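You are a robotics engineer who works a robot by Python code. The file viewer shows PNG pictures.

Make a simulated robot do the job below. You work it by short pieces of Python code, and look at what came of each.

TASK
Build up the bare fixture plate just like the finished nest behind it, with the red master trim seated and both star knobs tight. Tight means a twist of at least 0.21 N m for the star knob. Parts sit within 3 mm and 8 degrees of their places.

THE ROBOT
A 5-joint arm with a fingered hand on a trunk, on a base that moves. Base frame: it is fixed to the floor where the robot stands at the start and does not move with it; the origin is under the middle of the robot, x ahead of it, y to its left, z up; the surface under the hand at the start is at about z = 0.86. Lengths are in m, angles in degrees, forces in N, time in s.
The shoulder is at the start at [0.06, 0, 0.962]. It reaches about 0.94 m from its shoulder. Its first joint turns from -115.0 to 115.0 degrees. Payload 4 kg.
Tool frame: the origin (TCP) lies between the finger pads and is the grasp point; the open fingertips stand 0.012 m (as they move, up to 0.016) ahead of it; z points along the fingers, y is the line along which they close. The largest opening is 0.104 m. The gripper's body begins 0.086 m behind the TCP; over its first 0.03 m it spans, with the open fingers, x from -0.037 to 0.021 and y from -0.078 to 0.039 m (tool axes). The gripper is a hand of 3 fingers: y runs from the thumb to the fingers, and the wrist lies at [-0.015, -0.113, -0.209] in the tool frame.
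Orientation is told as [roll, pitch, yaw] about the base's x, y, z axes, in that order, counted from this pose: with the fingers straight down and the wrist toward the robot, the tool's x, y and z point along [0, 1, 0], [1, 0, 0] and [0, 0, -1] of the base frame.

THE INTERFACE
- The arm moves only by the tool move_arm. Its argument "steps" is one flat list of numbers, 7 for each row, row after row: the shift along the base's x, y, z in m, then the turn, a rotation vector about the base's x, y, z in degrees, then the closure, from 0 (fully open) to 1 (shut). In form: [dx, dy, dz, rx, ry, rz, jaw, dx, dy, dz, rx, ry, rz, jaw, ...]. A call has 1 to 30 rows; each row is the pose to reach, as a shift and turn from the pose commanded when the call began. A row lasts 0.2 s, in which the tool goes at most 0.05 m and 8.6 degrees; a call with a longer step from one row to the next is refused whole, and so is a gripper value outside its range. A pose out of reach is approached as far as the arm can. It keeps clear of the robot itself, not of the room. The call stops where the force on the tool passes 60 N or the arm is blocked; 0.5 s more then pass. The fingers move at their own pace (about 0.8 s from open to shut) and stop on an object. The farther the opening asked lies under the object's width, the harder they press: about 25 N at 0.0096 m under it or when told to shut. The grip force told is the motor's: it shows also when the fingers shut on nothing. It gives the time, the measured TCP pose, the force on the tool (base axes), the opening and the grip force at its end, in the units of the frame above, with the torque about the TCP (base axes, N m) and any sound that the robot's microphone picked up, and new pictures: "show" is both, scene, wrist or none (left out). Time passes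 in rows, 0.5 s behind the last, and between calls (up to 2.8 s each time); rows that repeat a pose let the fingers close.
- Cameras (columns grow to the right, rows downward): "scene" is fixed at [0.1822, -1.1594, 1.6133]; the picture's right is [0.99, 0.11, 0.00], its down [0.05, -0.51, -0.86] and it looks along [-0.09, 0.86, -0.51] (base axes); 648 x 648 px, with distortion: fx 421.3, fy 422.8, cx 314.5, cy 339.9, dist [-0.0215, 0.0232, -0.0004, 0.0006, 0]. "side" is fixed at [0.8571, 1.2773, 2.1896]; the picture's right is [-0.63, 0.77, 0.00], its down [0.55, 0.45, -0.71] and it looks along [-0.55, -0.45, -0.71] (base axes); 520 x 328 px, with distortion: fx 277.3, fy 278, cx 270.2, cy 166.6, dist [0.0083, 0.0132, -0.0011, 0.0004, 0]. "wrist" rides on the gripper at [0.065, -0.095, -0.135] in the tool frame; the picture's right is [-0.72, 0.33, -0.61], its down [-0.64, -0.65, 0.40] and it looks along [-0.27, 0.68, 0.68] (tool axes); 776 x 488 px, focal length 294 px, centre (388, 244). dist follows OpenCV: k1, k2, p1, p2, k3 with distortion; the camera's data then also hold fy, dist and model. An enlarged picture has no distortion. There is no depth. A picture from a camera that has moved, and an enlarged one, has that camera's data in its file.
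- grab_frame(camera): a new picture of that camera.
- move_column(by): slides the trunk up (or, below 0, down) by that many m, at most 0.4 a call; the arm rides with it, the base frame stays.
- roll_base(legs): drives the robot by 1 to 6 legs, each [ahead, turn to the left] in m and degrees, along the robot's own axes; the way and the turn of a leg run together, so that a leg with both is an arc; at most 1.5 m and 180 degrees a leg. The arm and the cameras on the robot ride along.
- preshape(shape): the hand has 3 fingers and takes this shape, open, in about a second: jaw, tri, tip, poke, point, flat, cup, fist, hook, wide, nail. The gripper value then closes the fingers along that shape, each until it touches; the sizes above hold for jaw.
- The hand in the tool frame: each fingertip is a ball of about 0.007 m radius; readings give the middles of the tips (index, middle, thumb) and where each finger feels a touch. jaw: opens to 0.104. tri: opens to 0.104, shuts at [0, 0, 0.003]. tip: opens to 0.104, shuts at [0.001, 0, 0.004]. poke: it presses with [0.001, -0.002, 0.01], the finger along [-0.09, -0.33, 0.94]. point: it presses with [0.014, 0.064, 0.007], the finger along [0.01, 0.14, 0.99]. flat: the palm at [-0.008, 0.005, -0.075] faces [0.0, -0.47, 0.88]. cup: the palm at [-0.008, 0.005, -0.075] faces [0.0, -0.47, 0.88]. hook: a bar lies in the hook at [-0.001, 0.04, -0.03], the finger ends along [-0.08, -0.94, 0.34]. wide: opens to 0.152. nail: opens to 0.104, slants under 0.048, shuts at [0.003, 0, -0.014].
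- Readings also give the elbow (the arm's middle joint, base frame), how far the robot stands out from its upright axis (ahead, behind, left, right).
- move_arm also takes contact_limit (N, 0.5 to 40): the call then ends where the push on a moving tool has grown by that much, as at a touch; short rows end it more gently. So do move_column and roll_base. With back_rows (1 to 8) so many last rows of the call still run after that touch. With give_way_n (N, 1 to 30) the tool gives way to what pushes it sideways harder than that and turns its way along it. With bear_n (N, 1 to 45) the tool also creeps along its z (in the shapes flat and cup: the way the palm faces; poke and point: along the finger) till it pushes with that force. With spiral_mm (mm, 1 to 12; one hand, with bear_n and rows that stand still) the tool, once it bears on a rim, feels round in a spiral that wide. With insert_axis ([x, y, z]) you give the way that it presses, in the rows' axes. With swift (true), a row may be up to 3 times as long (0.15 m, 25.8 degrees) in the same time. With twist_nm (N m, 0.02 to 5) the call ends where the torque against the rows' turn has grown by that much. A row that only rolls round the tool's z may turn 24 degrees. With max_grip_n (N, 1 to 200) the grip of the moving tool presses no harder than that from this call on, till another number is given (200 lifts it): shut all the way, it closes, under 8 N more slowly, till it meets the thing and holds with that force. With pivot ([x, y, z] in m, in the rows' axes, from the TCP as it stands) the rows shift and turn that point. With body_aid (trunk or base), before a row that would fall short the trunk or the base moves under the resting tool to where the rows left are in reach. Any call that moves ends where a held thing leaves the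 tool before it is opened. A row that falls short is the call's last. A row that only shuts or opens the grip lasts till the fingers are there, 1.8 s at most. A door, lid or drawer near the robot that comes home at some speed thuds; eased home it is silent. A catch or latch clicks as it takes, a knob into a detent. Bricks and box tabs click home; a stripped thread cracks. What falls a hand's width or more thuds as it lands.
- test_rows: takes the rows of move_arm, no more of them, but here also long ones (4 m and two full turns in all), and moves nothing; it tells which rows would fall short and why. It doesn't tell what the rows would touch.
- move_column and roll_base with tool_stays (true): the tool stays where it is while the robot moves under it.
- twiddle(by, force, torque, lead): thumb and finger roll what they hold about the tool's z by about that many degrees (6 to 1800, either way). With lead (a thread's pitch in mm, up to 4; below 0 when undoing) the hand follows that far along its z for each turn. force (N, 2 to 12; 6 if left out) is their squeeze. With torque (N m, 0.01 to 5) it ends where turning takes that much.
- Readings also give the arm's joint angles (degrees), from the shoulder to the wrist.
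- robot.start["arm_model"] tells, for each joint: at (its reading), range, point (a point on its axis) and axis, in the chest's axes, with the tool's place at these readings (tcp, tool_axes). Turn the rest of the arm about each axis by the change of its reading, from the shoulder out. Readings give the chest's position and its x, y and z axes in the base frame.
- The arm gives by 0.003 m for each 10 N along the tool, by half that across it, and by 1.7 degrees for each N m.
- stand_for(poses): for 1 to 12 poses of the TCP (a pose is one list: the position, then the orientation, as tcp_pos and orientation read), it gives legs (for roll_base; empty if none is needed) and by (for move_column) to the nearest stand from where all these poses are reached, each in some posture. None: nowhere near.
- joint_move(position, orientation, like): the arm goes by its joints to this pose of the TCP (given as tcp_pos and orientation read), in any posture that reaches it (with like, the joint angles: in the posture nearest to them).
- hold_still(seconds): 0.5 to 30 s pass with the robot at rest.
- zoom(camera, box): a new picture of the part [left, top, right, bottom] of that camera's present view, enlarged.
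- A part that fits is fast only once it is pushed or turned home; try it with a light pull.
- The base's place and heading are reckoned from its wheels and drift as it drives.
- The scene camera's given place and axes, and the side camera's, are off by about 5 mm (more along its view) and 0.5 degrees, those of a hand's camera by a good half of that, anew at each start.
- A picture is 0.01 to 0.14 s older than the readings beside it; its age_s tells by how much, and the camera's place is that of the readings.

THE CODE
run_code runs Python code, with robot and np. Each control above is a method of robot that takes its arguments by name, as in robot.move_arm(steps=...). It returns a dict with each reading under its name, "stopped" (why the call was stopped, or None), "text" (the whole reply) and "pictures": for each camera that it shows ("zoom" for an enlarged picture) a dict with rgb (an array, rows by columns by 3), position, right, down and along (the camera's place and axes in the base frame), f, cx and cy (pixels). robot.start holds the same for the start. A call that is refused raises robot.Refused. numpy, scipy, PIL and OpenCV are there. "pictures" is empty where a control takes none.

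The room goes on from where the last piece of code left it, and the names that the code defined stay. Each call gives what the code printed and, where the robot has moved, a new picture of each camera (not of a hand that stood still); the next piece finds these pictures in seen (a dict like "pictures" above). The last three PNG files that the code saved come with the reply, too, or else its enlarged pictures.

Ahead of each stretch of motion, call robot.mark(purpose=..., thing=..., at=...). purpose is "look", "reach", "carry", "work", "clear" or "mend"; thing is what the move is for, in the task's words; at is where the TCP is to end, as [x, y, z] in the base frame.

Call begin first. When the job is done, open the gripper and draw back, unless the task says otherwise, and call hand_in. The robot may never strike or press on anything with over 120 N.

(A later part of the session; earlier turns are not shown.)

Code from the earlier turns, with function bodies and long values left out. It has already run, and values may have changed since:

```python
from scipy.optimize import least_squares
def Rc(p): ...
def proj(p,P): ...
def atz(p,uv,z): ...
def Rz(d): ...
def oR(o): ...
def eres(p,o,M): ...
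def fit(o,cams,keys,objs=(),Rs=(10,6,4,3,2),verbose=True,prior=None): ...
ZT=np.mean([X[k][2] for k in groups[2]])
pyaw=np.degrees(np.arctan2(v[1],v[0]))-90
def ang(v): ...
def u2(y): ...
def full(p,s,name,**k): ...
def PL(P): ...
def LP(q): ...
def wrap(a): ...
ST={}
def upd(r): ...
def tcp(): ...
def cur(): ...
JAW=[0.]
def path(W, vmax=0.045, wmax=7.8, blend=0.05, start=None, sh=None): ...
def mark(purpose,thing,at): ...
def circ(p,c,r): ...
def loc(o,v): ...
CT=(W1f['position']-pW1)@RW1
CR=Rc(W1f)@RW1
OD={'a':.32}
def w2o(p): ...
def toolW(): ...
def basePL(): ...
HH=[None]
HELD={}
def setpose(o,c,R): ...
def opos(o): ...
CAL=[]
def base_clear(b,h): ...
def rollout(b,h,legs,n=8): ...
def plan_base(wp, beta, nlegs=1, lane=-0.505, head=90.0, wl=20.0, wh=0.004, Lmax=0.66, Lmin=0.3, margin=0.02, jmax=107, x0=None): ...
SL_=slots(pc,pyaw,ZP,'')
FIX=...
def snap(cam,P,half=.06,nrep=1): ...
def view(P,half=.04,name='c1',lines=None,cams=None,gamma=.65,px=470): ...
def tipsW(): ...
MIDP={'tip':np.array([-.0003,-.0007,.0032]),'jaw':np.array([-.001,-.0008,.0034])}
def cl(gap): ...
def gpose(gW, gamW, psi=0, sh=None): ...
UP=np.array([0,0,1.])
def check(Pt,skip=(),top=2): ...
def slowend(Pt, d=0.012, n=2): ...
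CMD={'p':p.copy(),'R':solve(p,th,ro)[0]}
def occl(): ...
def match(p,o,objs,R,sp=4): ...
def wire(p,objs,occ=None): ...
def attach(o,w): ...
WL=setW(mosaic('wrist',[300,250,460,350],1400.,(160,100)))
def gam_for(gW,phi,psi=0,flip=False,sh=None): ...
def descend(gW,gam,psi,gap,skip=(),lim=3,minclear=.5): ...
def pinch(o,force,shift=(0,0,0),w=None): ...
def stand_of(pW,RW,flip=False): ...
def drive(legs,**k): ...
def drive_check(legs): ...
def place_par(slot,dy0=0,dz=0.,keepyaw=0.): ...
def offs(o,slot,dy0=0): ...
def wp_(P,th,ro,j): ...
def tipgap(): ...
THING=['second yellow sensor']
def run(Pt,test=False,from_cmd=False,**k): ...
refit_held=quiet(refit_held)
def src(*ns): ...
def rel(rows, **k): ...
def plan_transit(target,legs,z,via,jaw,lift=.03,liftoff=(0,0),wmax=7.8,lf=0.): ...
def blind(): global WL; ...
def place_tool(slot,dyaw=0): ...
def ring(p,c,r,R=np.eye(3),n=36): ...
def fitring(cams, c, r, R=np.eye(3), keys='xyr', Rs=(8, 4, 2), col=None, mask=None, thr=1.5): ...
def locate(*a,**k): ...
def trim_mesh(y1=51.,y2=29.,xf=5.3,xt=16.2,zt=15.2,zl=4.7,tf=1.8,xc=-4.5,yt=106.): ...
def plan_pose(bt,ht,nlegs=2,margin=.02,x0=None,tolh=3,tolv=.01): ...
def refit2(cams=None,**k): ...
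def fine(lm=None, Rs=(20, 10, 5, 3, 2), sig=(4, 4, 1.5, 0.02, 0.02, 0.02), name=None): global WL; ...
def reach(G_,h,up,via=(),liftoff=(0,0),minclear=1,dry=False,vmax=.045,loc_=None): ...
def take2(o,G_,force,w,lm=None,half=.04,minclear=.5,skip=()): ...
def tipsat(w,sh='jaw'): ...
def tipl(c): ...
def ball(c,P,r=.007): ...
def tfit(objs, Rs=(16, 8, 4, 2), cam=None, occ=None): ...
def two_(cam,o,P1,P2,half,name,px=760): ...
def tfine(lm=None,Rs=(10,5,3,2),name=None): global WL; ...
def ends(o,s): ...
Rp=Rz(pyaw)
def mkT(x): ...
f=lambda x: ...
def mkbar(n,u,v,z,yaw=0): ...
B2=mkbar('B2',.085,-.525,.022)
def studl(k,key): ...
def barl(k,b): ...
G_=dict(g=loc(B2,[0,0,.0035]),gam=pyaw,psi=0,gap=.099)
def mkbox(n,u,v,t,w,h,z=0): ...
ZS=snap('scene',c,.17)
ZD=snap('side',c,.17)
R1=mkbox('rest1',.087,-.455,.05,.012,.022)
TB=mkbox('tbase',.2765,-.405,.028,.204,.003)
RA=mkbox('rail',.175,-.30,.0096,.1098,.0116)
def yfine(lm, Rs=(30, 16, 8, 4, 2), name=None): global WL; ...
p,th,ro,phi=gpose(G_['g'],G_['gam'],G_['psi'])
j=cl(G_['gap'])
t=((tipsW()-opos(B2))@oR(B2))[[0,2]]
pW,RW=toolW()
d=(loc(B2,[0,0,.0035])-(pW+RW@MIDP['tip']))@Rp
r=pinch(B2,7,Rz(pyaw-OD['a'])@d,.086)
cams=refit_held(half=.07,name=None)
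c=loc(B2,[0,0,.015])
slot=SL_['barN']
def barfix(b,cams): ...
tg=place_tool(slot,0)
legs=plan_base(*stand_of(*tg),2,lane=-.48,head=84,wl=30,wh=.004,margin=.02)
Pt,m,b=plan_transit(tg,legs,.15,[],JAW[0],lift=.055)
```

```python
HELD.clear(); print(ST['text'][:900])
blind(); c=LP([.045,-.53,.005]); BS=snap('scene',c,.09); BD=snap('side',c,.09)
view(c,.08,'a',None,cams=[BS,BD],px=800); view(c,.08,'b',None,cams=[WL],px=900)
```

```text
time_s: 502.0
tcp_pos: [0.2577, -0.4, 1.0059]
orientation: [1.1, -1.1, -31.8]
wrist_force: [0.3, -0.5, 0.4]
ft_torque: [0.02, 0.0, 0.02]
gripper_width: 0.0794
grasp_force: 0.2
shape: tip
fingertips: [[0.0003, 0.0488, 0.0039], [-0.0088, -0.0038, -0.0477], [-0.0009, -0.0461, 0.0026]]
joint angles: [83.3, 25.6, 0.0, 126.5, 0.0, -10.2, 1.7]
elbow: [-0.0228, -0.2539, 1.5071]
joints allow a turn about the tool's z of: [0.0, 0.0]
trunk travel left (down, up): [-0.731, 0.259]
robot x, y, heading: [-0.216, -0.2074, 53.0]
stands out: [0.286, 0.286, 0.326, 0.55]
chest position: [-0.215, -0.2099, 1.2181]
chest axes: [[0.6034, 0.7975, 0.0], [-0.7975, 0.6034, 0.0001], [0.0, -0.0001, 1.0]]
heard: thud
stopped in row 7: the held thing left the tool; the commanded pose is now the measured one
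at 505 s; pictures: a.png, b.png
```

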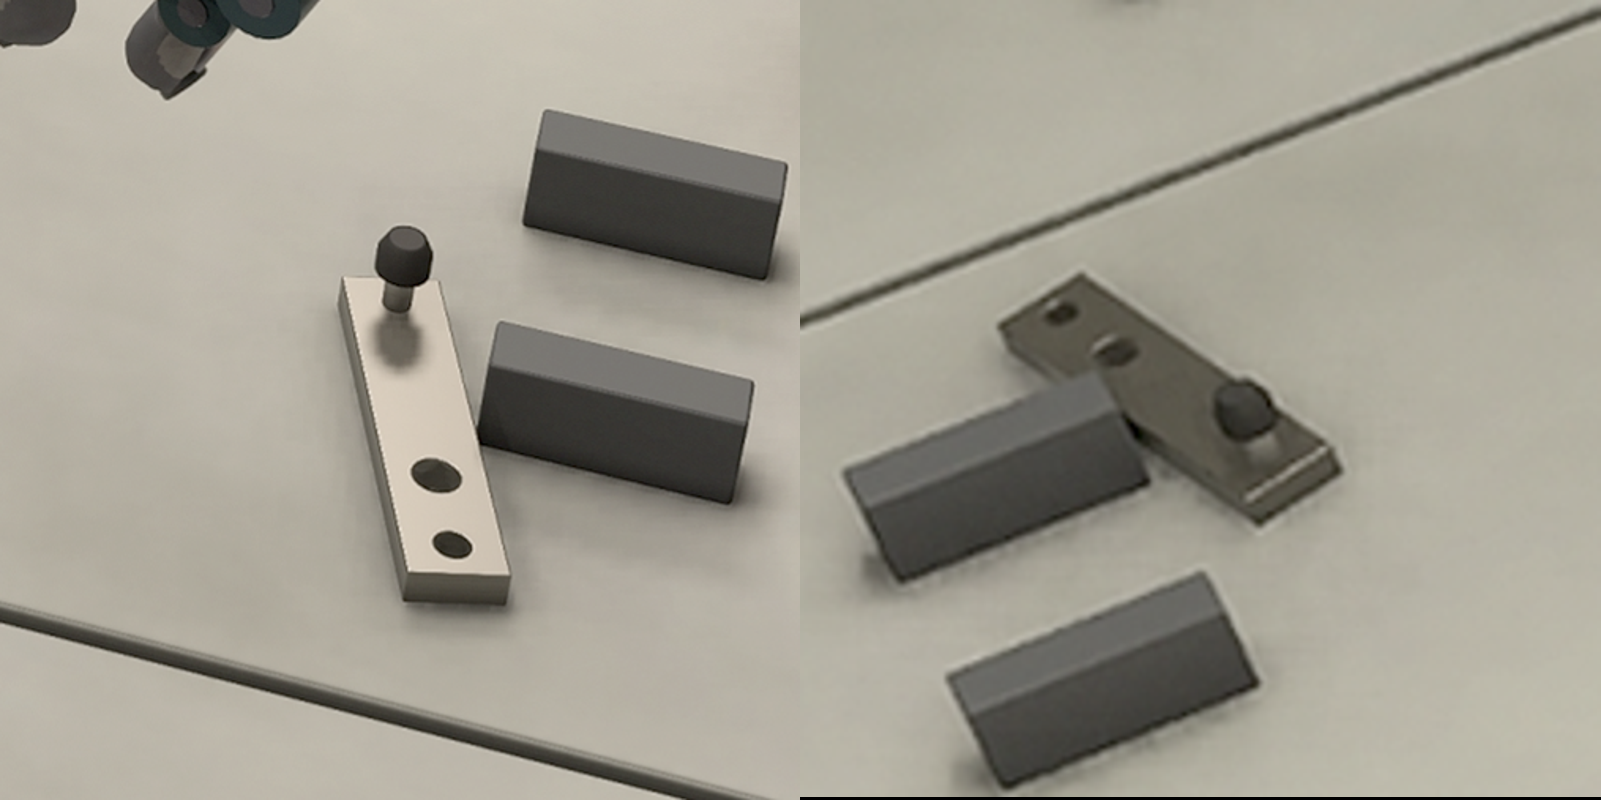

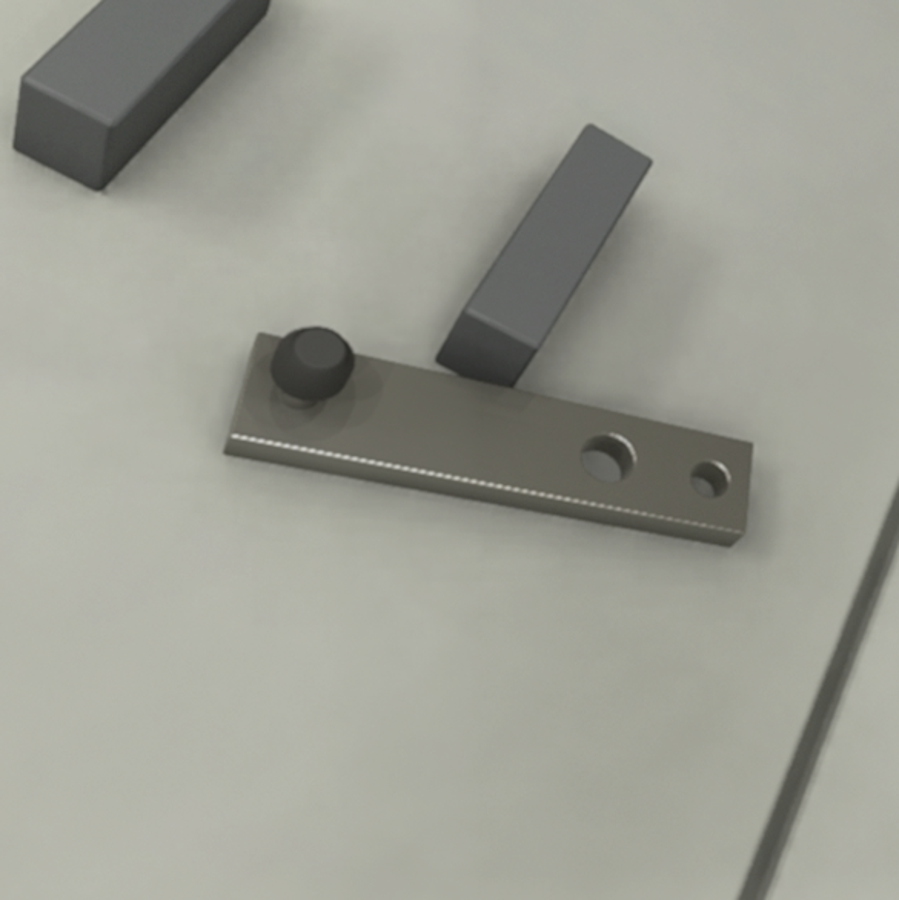

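```python
for n in('oR','setpose','loc','opos','obstacles'):
    try: src(n)
    except Exception as e: print(n,e)
R2=mkbox('rest2',.0852,-.525,.0499,.0134,.0214); fit(R2,[BS,BD],['x','y','yaw'],Rs=(10,6,4,2),verbose=False); print(PL(opos(R2)),R2['yaw']-pyaw)
R1b=dict(R1); fit(R1b,[BS,BD],['x','y','yaw'],Rs=(10,6,4,2),verbose=False); print(PL(opos(R1b)),R1b['yaw']-pyaw)
# corners of the upper face in the scene enlargement
h=.08*BS['f']/((c-BS['position'])@BS['along']); q0=proj(BS,c)[0]
Pc=np.array([PL(atz(BS,q0+(np.array(x)-400)*h/400,ZT+.0078)) for x in((343,277),(440,281),(509,574),(408,572))]); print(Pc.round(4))
m_=Pc.mean(0); yw=ang(Pc[2]+Pc[3]-Pc[0]-Pc[1]); BX=dict(mkbar('B2',m_[0],m_[1],0,yw),t=.0849,w=.0196,h=.0078)
fit(BX,[BS,BD],['x','y','yaw'],[R2],Rs=(8,4,2)); print(PL(opos(BX)),BX['yaw']-pyaw)
def flipped(BX): o=dict(BX); setpose(o,opos(BX)+UP*BX['h'],Rz(BX['yaw'])@np.diag([1,-1,-1])); return o
B2.update(flipped(BX)); print(oR(B2).round(3),{k:B2[k] for k in('yaw','rx','ry')})
FOOT=[(0,.0026),(-.009,.0053),(-.0135,.0053),(-.018,.003)]
def barl(k,b): return wire(k,[b])+[ring(k,loc(b,[lx,0,z]),r,oR(b)) for lx,r in((.0153,.0047),(.0343,.0036)) for z in((b['h'],) if (k['position']-opos(b))@oR(b)[:,2]>0 else (0,))]+[ring(k,loc(b,[-.0345,0,z]),r,oR(b)) for z,r in FOOT]
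view(loc(B2,[-.0345,0,-.008]),.022,'a',lambda k:barl(k,B2),cams=[BS,BD,WL],px=560)
```

```text
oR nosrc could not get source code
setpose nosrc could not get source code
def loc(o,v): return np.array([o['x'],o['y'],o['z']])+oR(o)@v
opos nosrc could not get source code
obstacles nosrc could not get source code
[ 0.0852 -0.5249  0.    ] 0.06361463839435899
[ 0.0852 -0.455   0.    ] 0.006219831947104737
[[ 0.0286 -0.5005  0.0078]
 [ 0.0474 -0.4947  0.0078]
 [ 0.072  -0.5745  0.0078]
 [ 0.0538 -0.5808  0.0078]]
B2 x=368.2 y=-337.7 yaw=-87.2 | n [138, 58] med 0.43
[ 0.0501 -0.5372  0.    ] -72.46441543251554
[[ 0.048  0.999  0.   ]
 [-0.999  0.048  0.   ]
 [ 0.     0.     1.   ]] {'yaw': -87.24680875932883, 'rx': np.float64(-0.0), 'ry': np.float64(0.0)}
at 505 s; pictures: a.png
```

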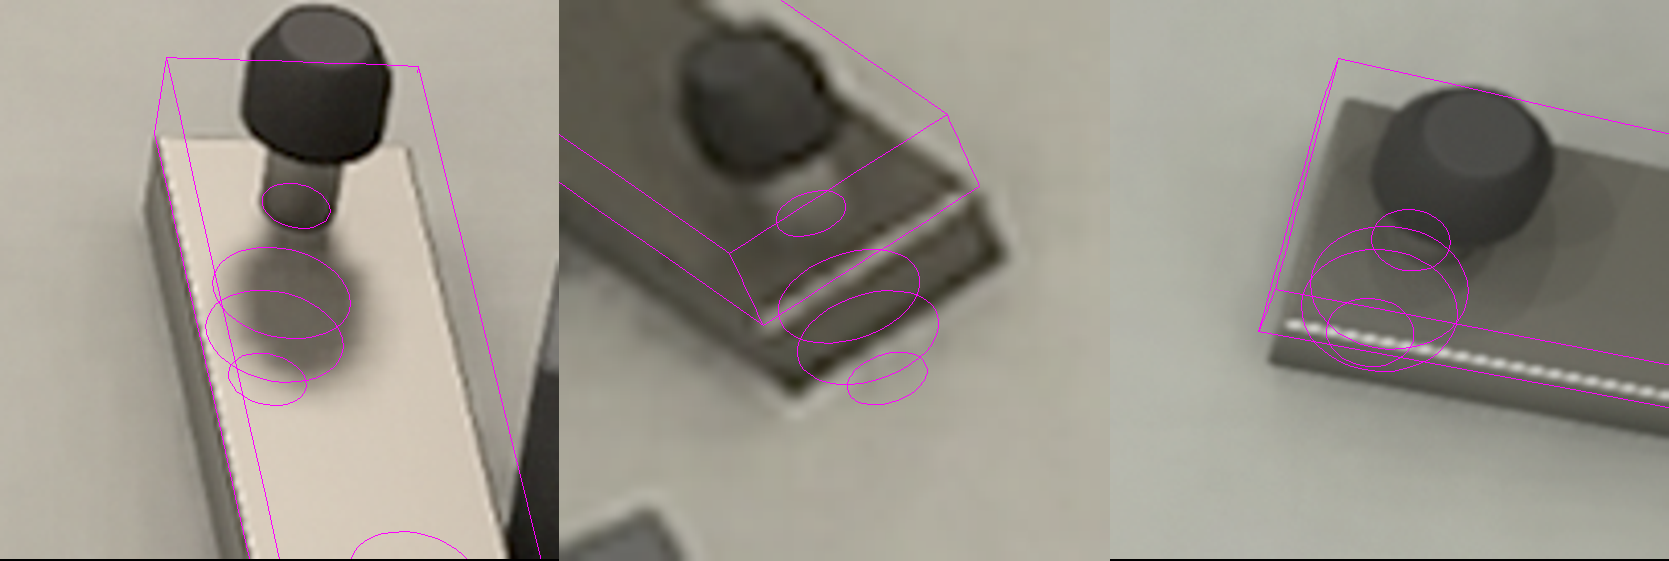

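```python
_oR0,_setpose0=oR,setpose
def oR(o): return o['R'] if o.get('R') is not None else _oR0(o)
def setpose(o,p,R):
    if R[2,2]<.5: o.update(x=p[0],y=p[1],z=p[2],R=np.array(R))
    else: o['R']=None; _setpose0(o,p,R)
B2.update(flipped(BX)); FIX['bar1'].update({k:R1[k] for k in 'xytwh'}); FIX['bar2'].update({k:R2[k] for k in 'xytwh'})
cT,rT,e,n=fitring([BS,BD],loc(B2,[-.0345,0,-.018]),.0032,keys='xyzr'); print('foot tip',((cT-opos(B2))@oR(B2)*1e3).round(1),rT,e)
view(loc(B2,[-.0345,0,-.008]),.022,'a',lambda k:barl(k,B2),cams=[BS,BD,WL],px=560)
print(robot.start['arm_model'])
```

```text
foot tip [-34.5  -0.1 -17.5] 0.0037550667237549024 0.15265990004392976
{'at': [33.91, 28.94, 0.0, 38.41, 0.0, 75.65, 0.38], 'range': [[-112.0, 112.0], [-18.0, 155.0], [0.0, 0.0], [2.0, 147.0], [0.0, 0.0], [-115.0, 115.0], [-172.0, 172.0]], 'point': [[0.06, 0.0, -0.0999], [0.06, 0.0, 0.0001], [0.1009, -0.0275, 0.0892], [0.2234, -0.1099, 0.279], [0.2984, -0.1603, 0.3572], [0.4831, -0.2844, 0.4501], [0.518, -0.3079, 0.3942]], 'axis': [[0.0, 0.0, -1.0], [0.5579, 0.8299, 0.0], [0.0, 0.0, 0.0], [0.5579, 0.8299, 0.0], [0.0, 0.0, 0.0], [0.5579, 0.8299, 0.0], [0.4995, -0.3358, -0.7986]], 'slides': [False, False, False, False, False, False, False], 'tcp': [0.5859, -0.335, 0.2409], 'tool_axes': [[0.5623, 0.8269, 0.004], [0.8269, -0.5623, 0.0001], [0.0023, 0.0033, -1.0]]}
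at 505 s; pictures: a.png
```

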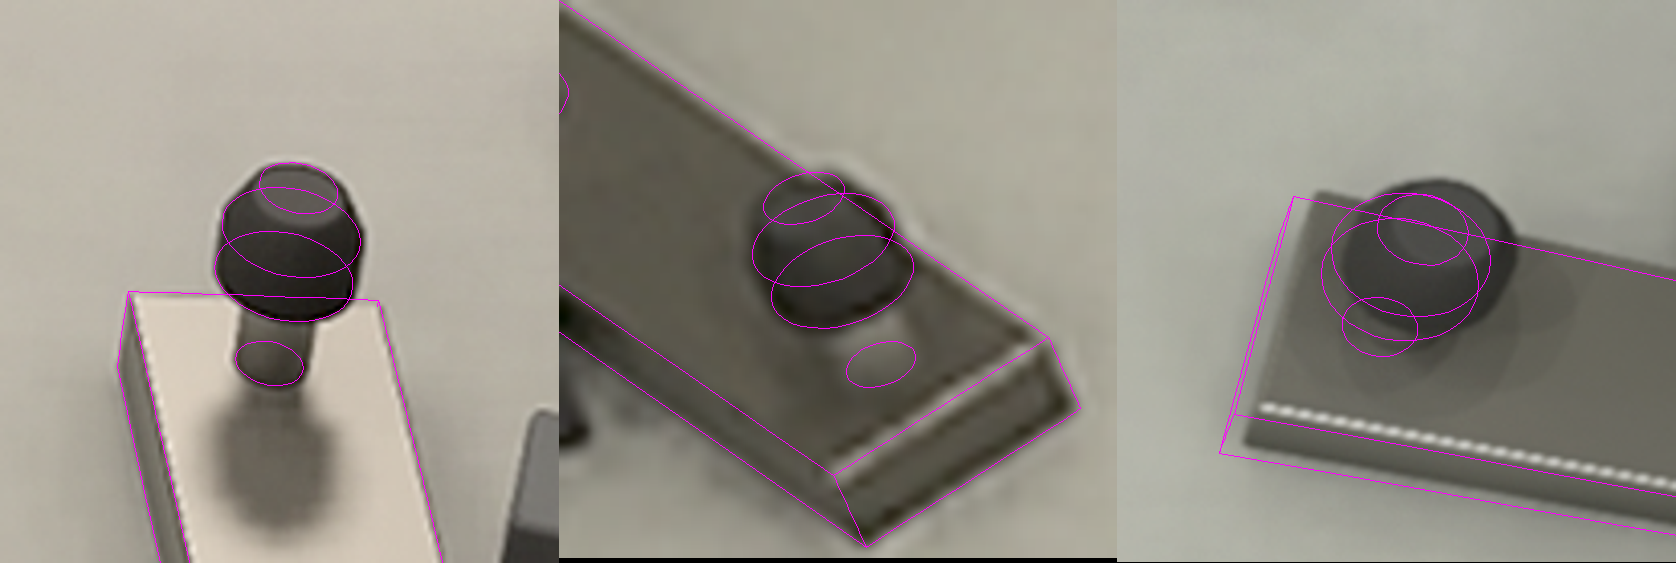

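```python
FOOT=[(0,.0026),(-.0088,.0055),(-.014,.0055),(-.0176,.0037)]; CAP=np.array([-.0345,0,-.0118])
FIX['foot']=dict(n='foot',k='cyl',x=loc(B2,CAP)[0],y=loc(B2,CAP)[1],z=ZT+.008,r=.0055,h=.0175)
tfine([B2,R1,R2,TB],Rs=(16,8,4,2))
g=loc(B2,CAP); G_=dict(g=g,gam=gam_for(g,0),psi=0,gap=.024); print(G_['gam']-pyaw)
p,th,ro,phi=gpose(g,G_['gam'],0); j=cl(G_['gap']); JAW[0]=.85
Pt=slowend(path([wp_(p+UP*.07,th,ro,j),wp_(p+UP*.024,th,ro,j)],vmax=.04,blend=.04)); m,b=check(Pt); assert m>6 and not b
mark('mend',THING[0],p); r=run(Pt,max_grip_n=8); print(r['fingertips'])
tfine([B2,R1,R2],Rs=(16,8,4,2)); print(((tipsW()-g)@Rp*1e3).round(1)[[0,2]])
view(g+UP*.01,.04,'a',lambda k:[circ(k,t,.007) for t in tipsW()[[0,2]]]+barl(k,B2),px=560)
```

```text
tfit [ 0.4  1.3 -3.2] n 498 med 0.57
1.7625239397772692
clear: B2/126 bar2/99 foot/73 foot/50 foot/24 foot/18 foot/15
t 506.4 F [0.0, -0.1, 0.3] w 0.022 g 0.0 j [72, 45, 114, -15, 0] 
[[0.0, 0.0179, 0.0046], [-0.0092, -0.0036, -0.0471], [0.0006, -0.0199, 0.0028]]
tfit [-0.2 -0.4 -0.8] n 337 med 0.71
[[ 18.3   0.6  21.7]
 [-19.5   0.1  23.6]]
at 506 s; pictures: scene, wrist, side, a.png
```

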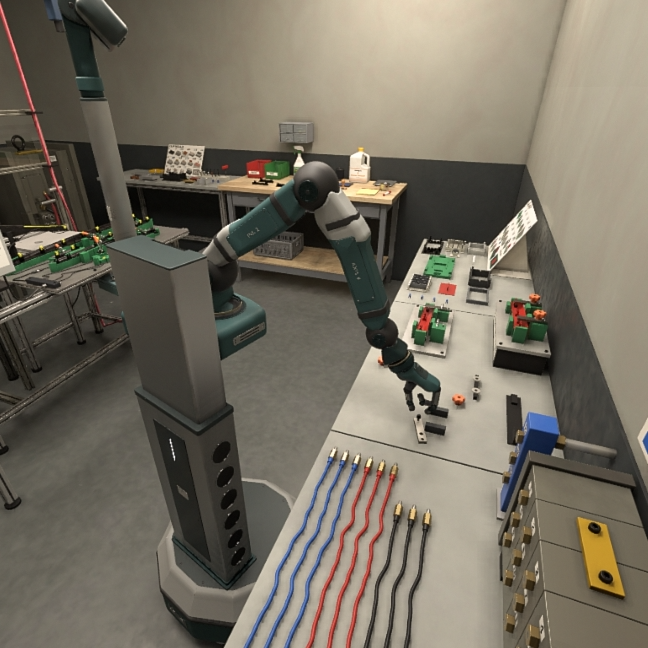

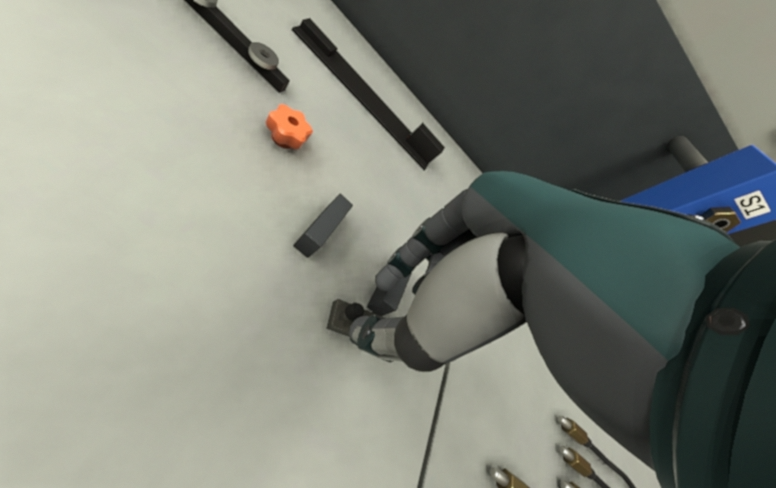

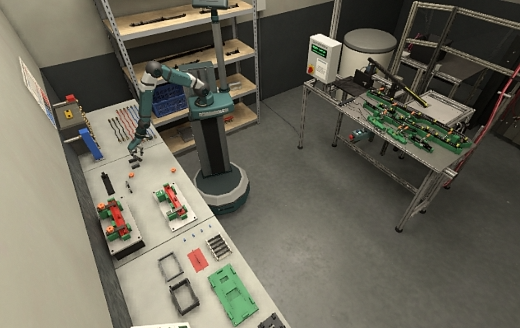

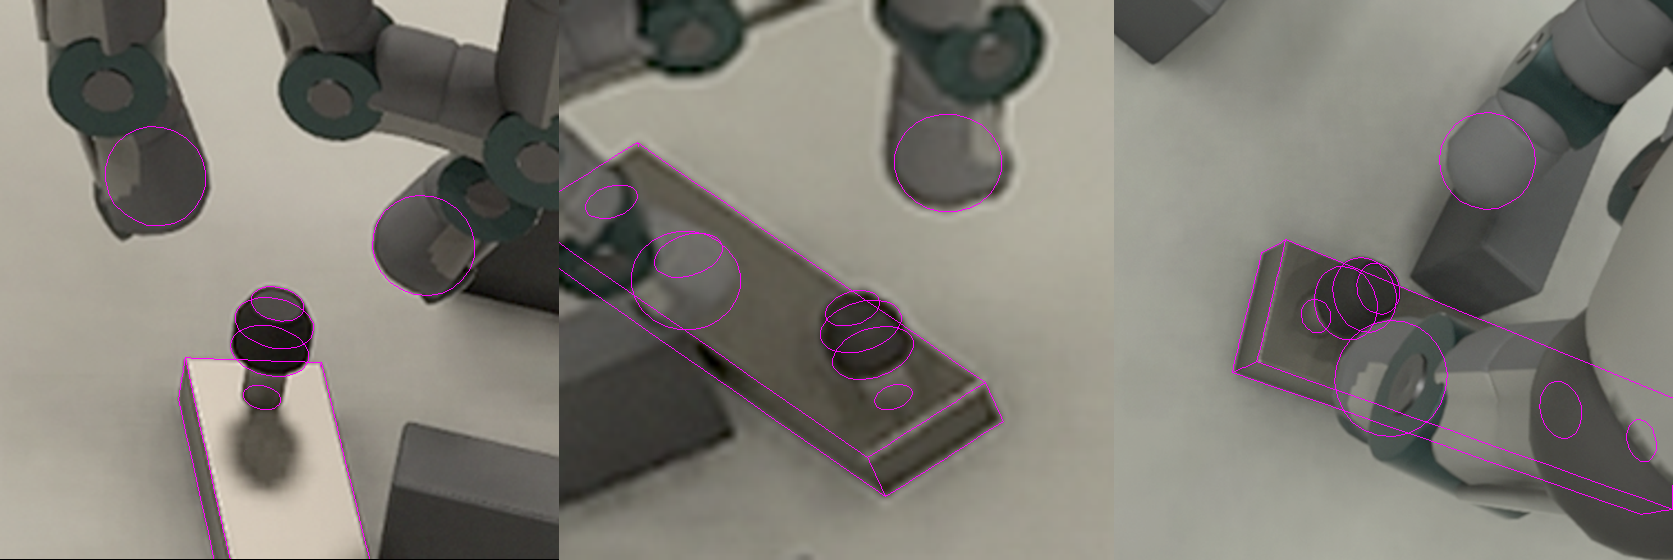

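```python
r=descend(G_['g'],G_['gam'],0,G_['gap'],skip=('foot',),minclear=0); assert not r['stopped']
tfine([B2,R1,R2]); print(((tipsW()-g)@Rp*1e3).round(1)[[0,2]])
pW,RW=toolW(); d=g-(pW+RW@MIDP['tip']); print(d@Rp*1e3); assert np.linalg.norm(d)<.0022
r=upd(robot.twiddle(by=40,force=6)); CMD.clear(); print(r['text'])
blind(); c=g*[1,1,0]+[0,0,ZT]; BS=snap('scene',c,.1); BD=snap('side',c,.1); view(c,.1,'a',None,cams=[BS,BD,WL],px=560)
```

```text
clear: bar2/14 bar2/10 B2/7
t 507.7 F [-0.1, 0.9, -0.7] w 0.022 g 0.1 j [72, 48, 112, -18, 0] 
tfit [-0.7 -0.4 -0.3] n 306 med 0.85
[[ 17.8   0.7  -2. ]
 [-20.    0.   -0.1]]
[0.8224 0.2415 0.5776]
time_s: 515.0
tcp_pos: [0.3413, -0.3209, 0.883]
orientation: [-0.1, 0.2, -18.5]
wrist_force: [0.4, 0.3, -0.5]
mean force: [0.3, -0.11, 0.14]
ft_torque: [0.02, 0.01, 0.05]
gripper_width: 0.0128
grasp_force: 0.0
shape: tip
fingertips: [[0.0065, 0.0117, 0.0043], [-0.0084, -0.0027, -0.0512], [-0.004, -0.0164, 0.0032]]
joint angles: [71.5, 48.3, 0.0, 112.5, 0.0, -17.6, -0.2]
elbow: [0.0857, -0.2472, 1.4152]
trunk travel left (down, up): [-0.731, 0.259]
robot x, y, heading: [-0.216, -0.2074, 53.0]
stands out: [0.291, 0.286, 0.326, 0.557]
chest position: [-0.215, -0.2099, 1.2181]
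chest axes: [[0.6034, 0.7975, 0.0], [-0.7975, 0.6034, 0.0001], [0.0, -0.0001, 1.0]]
fingers rolled: 43.0
strokes: 2
at 515 s; pictures: scene, wrist, side, a.png
```

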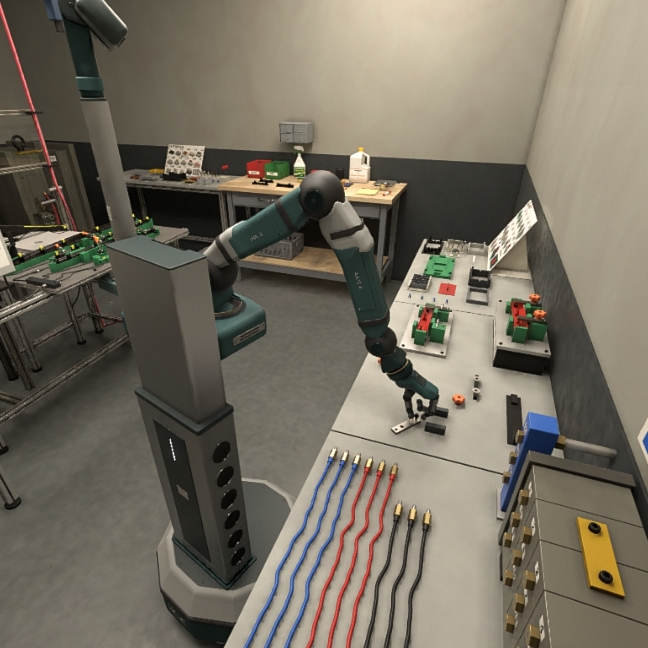

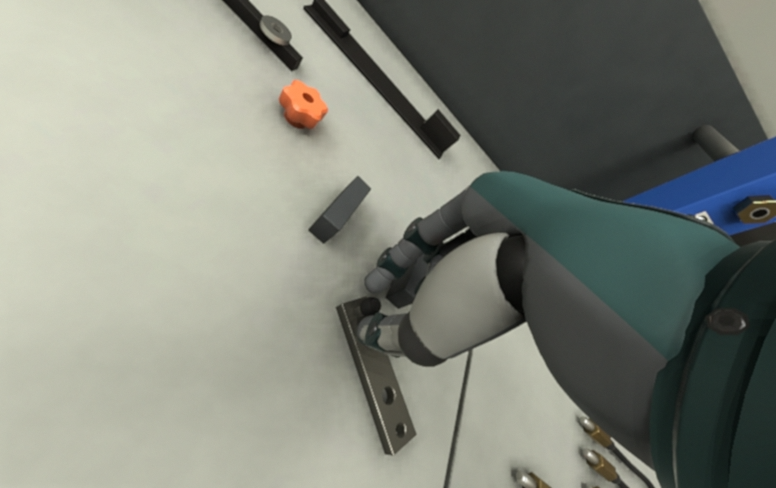

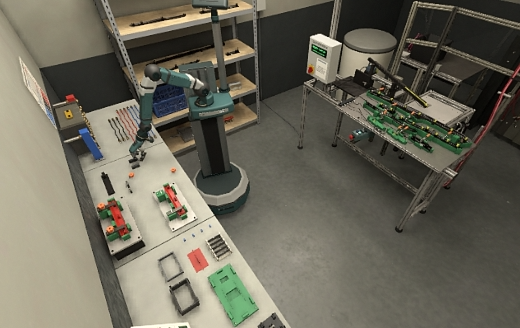

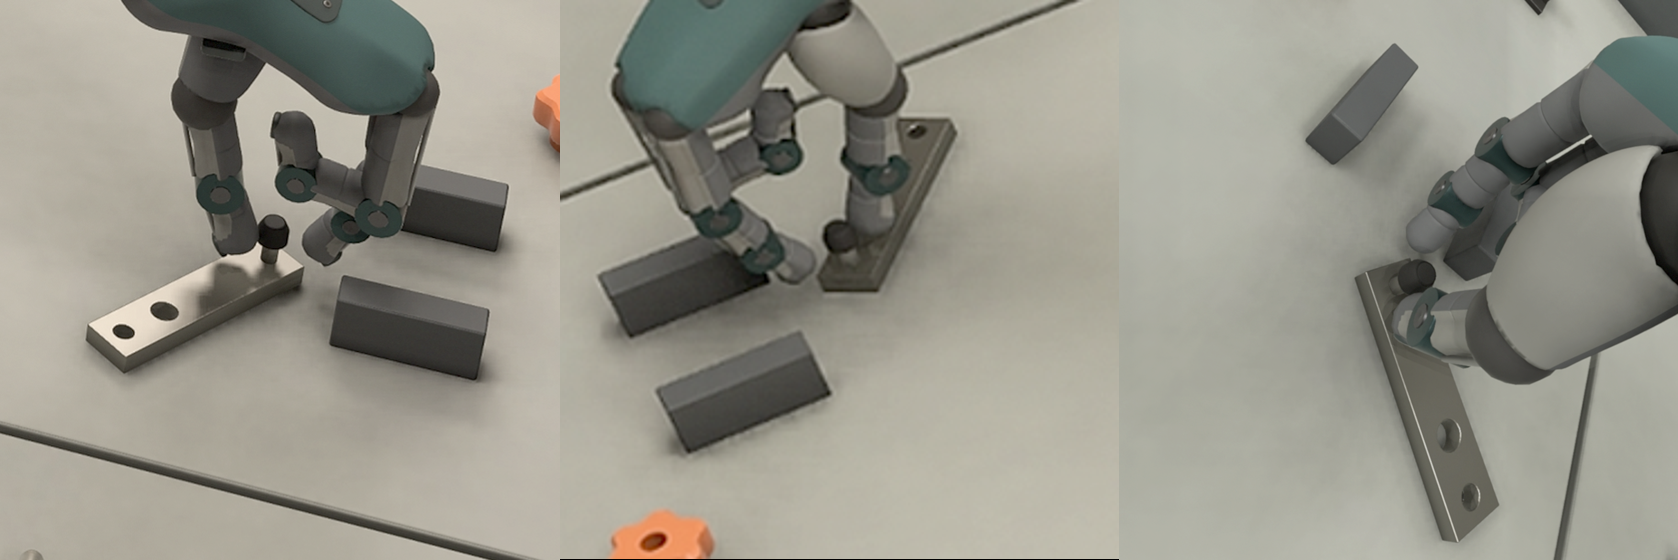

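```python
def flatfit(guess_yaw,cams,foot):
    best=None
    for dy in(-12,-6,0,6,12):
        y=pyaw+guess_yaw+dy; p=foot+.0345*u2(y); b=dict(BX,x=p[0],y=p[1],yaw=y,R=None); fit(b,cams,['x','y','yaw'],[R1,R2],Rs=(16,10,6,4,2),verbose=False)
        M=[(k,match(k,b,[R1,R2],2)) for k in cams]; sc=sum((abs(eres(k,b,m))<.8).sum() for k,m in M if m is not None)
        if best is None or sc>best[0]: best=(sc,b)
    BX.update(best[1]); B2.update(flipped(BX)); g=loc(B2,CAP); FIX['foot'].update(x=g[0],y=g[1]); print('bar heading',round(wrap(BX['yaw']-pyaw),1),'score',best[0],'cap',PL(g)); return g
g=flatfit(-128,[BS,BD],g); tfine([B2,R1,R2]); print(((tipsW()-g)@Rp*1e3).round(1)[[0,2]])
view(g,.035,'a',lambda k:[circ(k,t,.007) for t in tipsW()[[0,2]]]+barl(k,B2),cams=[BS,BD,WL],px=560)
```

```text
bar heading -126.5 score 136 cap [ 0.0342 -0.503   0.0196]
tfit [ 0.5 -0.9  1.9] n 367 med 0.54
[[ 16.5   5.5  -0.9]
 [-11.2  -6.    0.3]]
at 515 s; pictures: a.png
```

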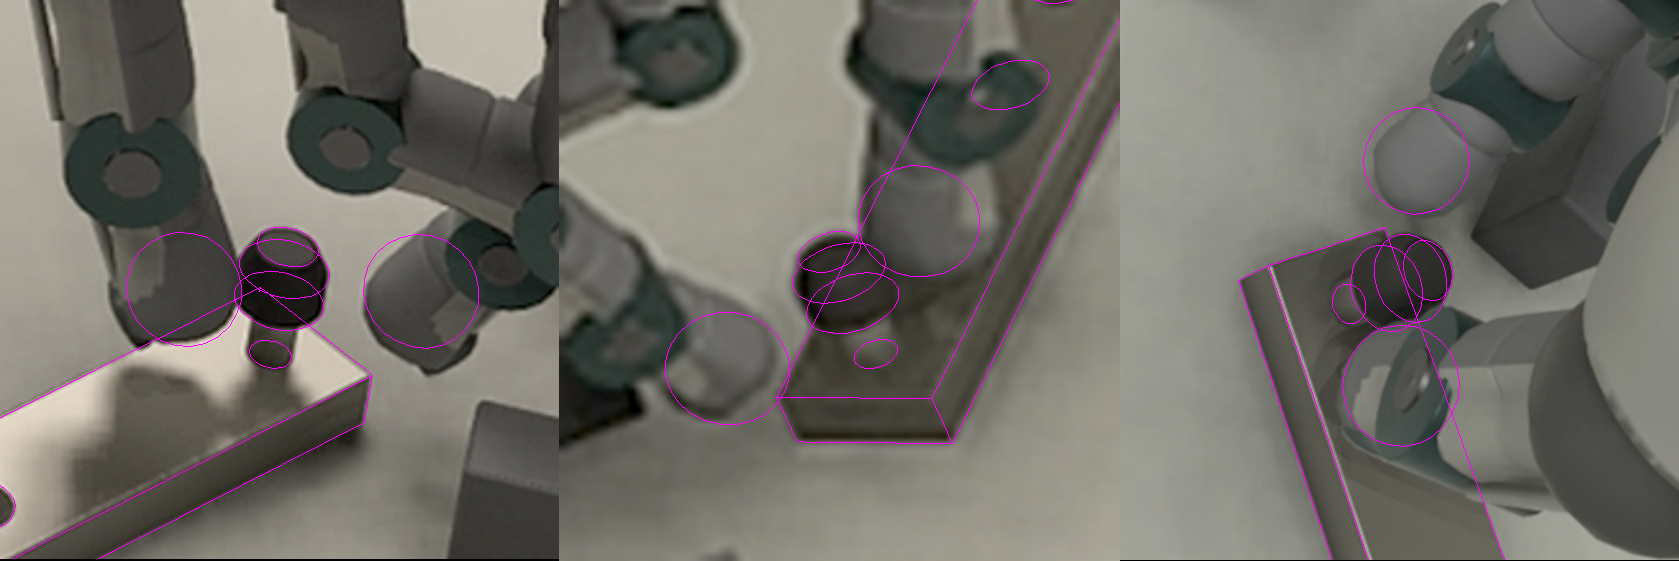

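```python
JAW[0]=cl(.0155); mark('mend',THING[0],tcp()[0])
r=rel([(-.001,0,.0015)])
r=upd(robot.twiddle(by=112,force=6)); CMD.clear(); print(r['text'][-400:],r['fingertips'])
blind(); BS=snap('scene',c,.11); BD=snap('side',c,.11); view(c,.1,'a',None,cams=[BS,BD,WL],px=560)
```

```text
t 515.5 F [-0.1, -0.9, -0.4] w 0.0147 g 0.1 j [72, 48, 112, -18, 0] 
71.5, 48.2, 0.0, 112.5, 0.0, -17.5, -0.2]
elbow: [0.0847, -0.2499, 1.4196]
trunk travel left (down, up): [-0.731, 0.259]
robot x, y, heading: [-0.216, -0.2074, 53.0]
stands out: [0.291, 0.286, 0.326, 0.557]
chest position: [-0.215, -0.2099, 1.2181]
chest axes: [[0.6034, 0.7975, 0.0], [-0.7975, 0.6034, 0.0001], [0.0001, -0.0001, 1.0]]
fingers rolled: 0.0
strokes: 0
stopped: the grip shut on nothing [[0.0009, 0.0037, 0.004], [-0.0091, -0.0024, -0.0495], [0.001, -0.0057, 0.0032]]
at 517 s; pictures: scene, wrist, side, a.png
```

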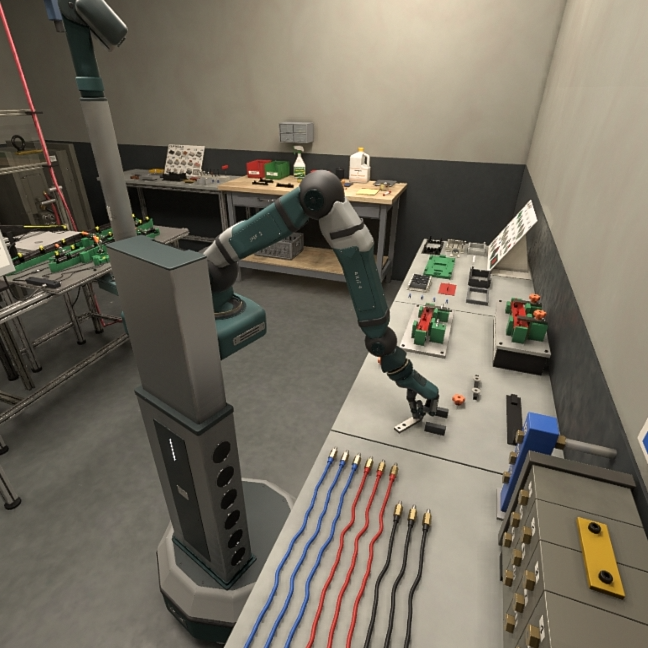

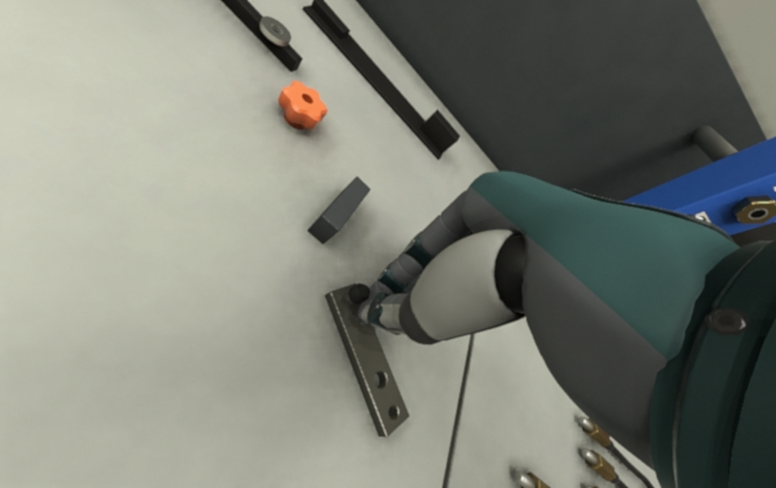

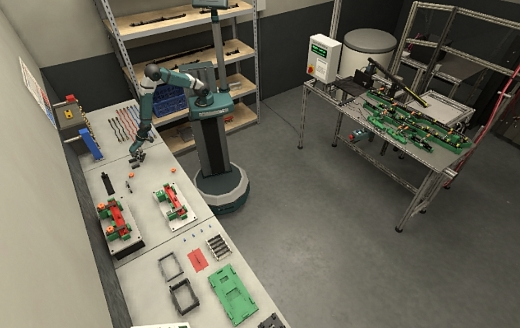

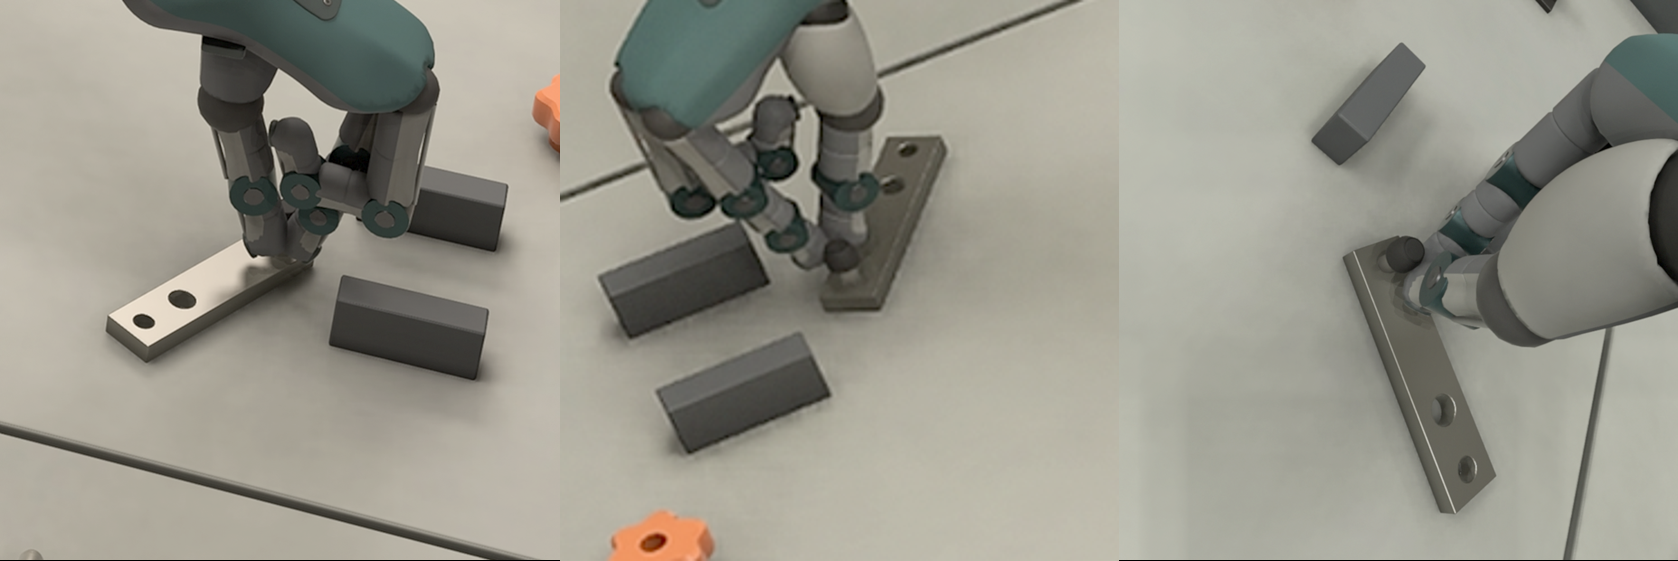

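```python
g=flatfit(-122,[BS,BD],LP([.037,-.494,.0196])); tfine([B2,R1,R2]); print(((tipsW()-g)@Rp*1e3).round(1)[[0,2]])
G_=dict(g=g+UP*.0006,gam=gam_for(g,0),psi=0,gap=.024); p,th,ro,phi=gpose(G_['g'],G_['gam'],0); c0=cur(); j=cl(.025); print((p-c0[:3])@Rz(pyaw-OD['a'])*1e3)
view(g,.035,'a',lambda k:[circ(k,t,.007) for t in tipsW()[[0,2]]]+barl(k,B2),cams=[BS,BD,WL],px=560)
```

```text
bar heading -123.6 score 131 cap [ 0.037  -0.4933  0.0196]
tfit [ 1.   0.7 -0.9] n 330 med 0.58
[[  5.9 -10.1   0.4]
 [ -3.5 -10.3   1.2]]
[-1.5776 11.4526 -0.5937]
at 517 s; pictures: a.png
```

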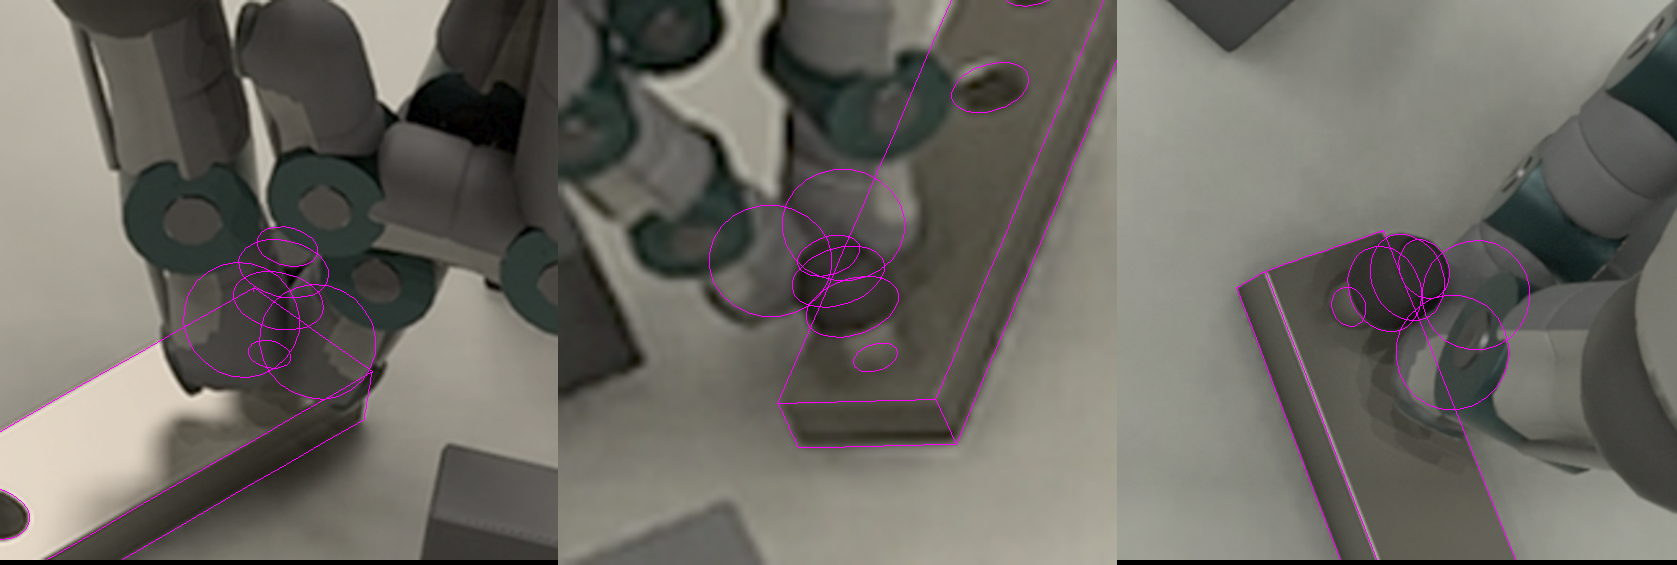

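```python
G_['g']=g+UP*.0008; p,th,ro,phi=gpose(G_['g'],G_['gam'],0); c0=cur()
Pt=np.array([wp_(c0[:3],th,ro,j),wp_(c0[:3]+(p-c0[:3])*.15,th,ro,j),wp_(c0[:3]+(p-c0[:3])*.6,th,ro,j),wp_(c0[:3]+(p-c0[:3])*.9,th,ro,j),wp_(p,th,ro,j)]); check(Pt,('foot',))
mark('mend',THING[0],p); r=run(Pt); print(r['fingertips'])
blind(); BS=snap('scene',c,.11); BD=snap('side',c,.11); g=flatfit(wrap(BX['yaw']-pyaw),[BS,BD],g); tfine([B2,R1,R2]); print(((tipsW()-g)@Rp*1e3).round(1)[[0,2]])
view(g,.035,'a',lambda k:[circ(k,t,.007) for t in tipsW()[[0,2]]]+barl(k,B2),cams=[BS,BD,WL],px=560)
```

```text
clear: B2/6 B2/6 B2/6 B2/7 B2/7
t 518.5 F [0.0, -0.3, -0.8] w 0.0237 g 0.1 j [70, 48, 113, -18, 0] 
[[-0.0001, 0.0195, 0.0031], [-0.0089, -0.0028, -0.0468], [-0.0004, -0.0209, 0.0031]]
bar heading -123.4 score 139 cap [ 0.0369 -0.4932  0.0196]
tfit [-0.2 -0.6  0.2] n 344 med 0.58
[[ 20.1   0.3   1.2]
 [-20.2  -2.    1.2]]
at 519 s; pictures: scene, wrist, side, a.png
```

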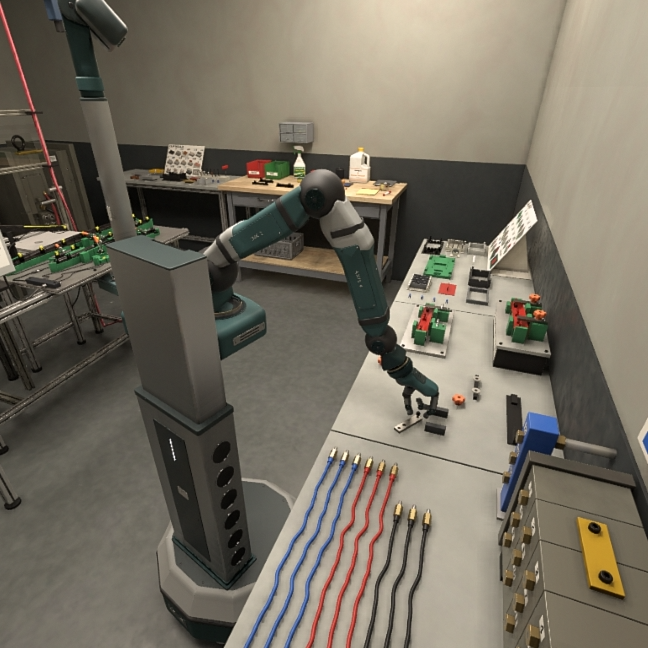

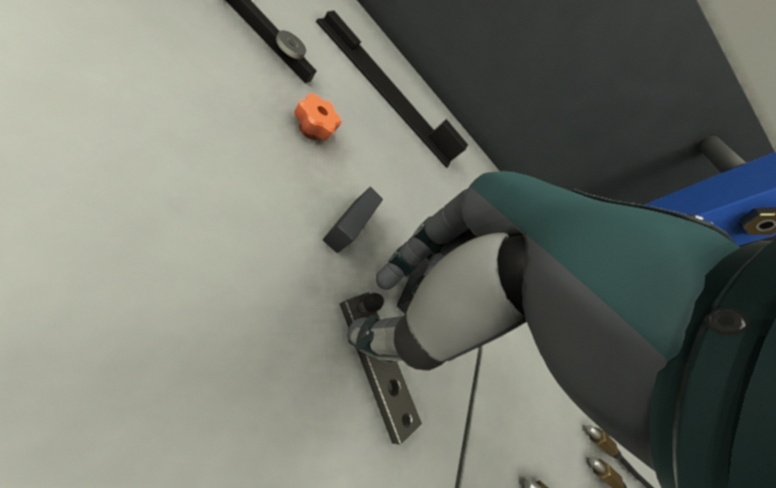

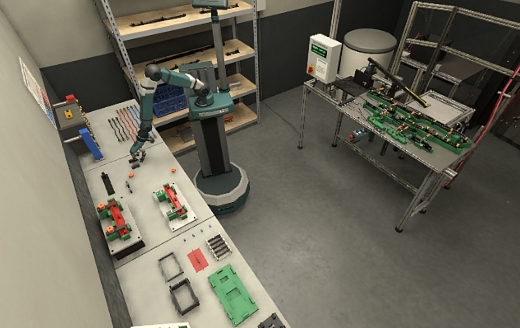

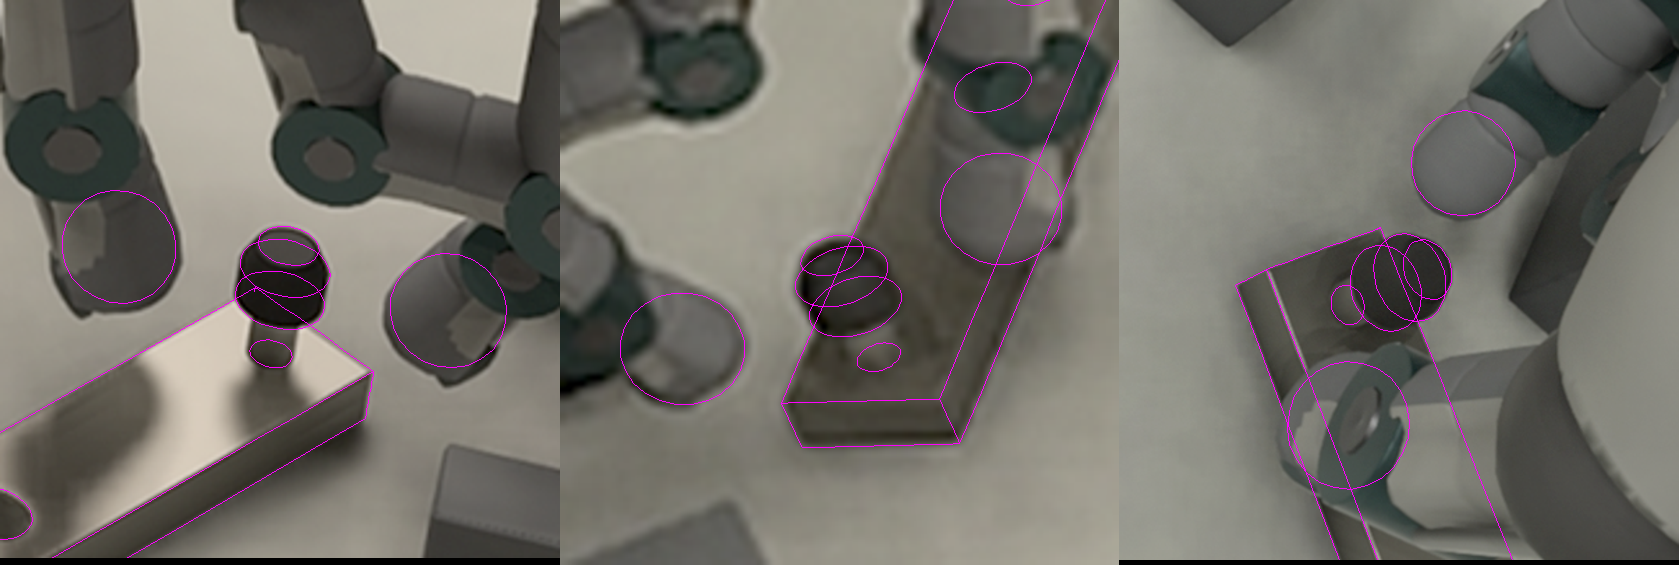

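```python
r=upd(robot.twiddle(by=114,force=5)); CMD.clear(); print(r['text'][-120:],r['fingertips'],r['time_s'])
blind(); BS=snap('scene',c,.11); BD=snap('side',c,.11); view(c,.1,'a',None,cams=[BS,BD,WL],px=560)
```

```text
.0001, -0.0001, 1.0]]
fingers rolled: 79.0
strokes: 3
stopped: it turns too hard, or the strokes slip, at about 0.01 N m [[0.0016, 0.0154, 0.0041], [-0.0079, -0.0026, -0.0493], [-0.0006, -0.0151, 0.0026]] 527.8
at 528 s; pictures: scene, wrist, side, a.png
```

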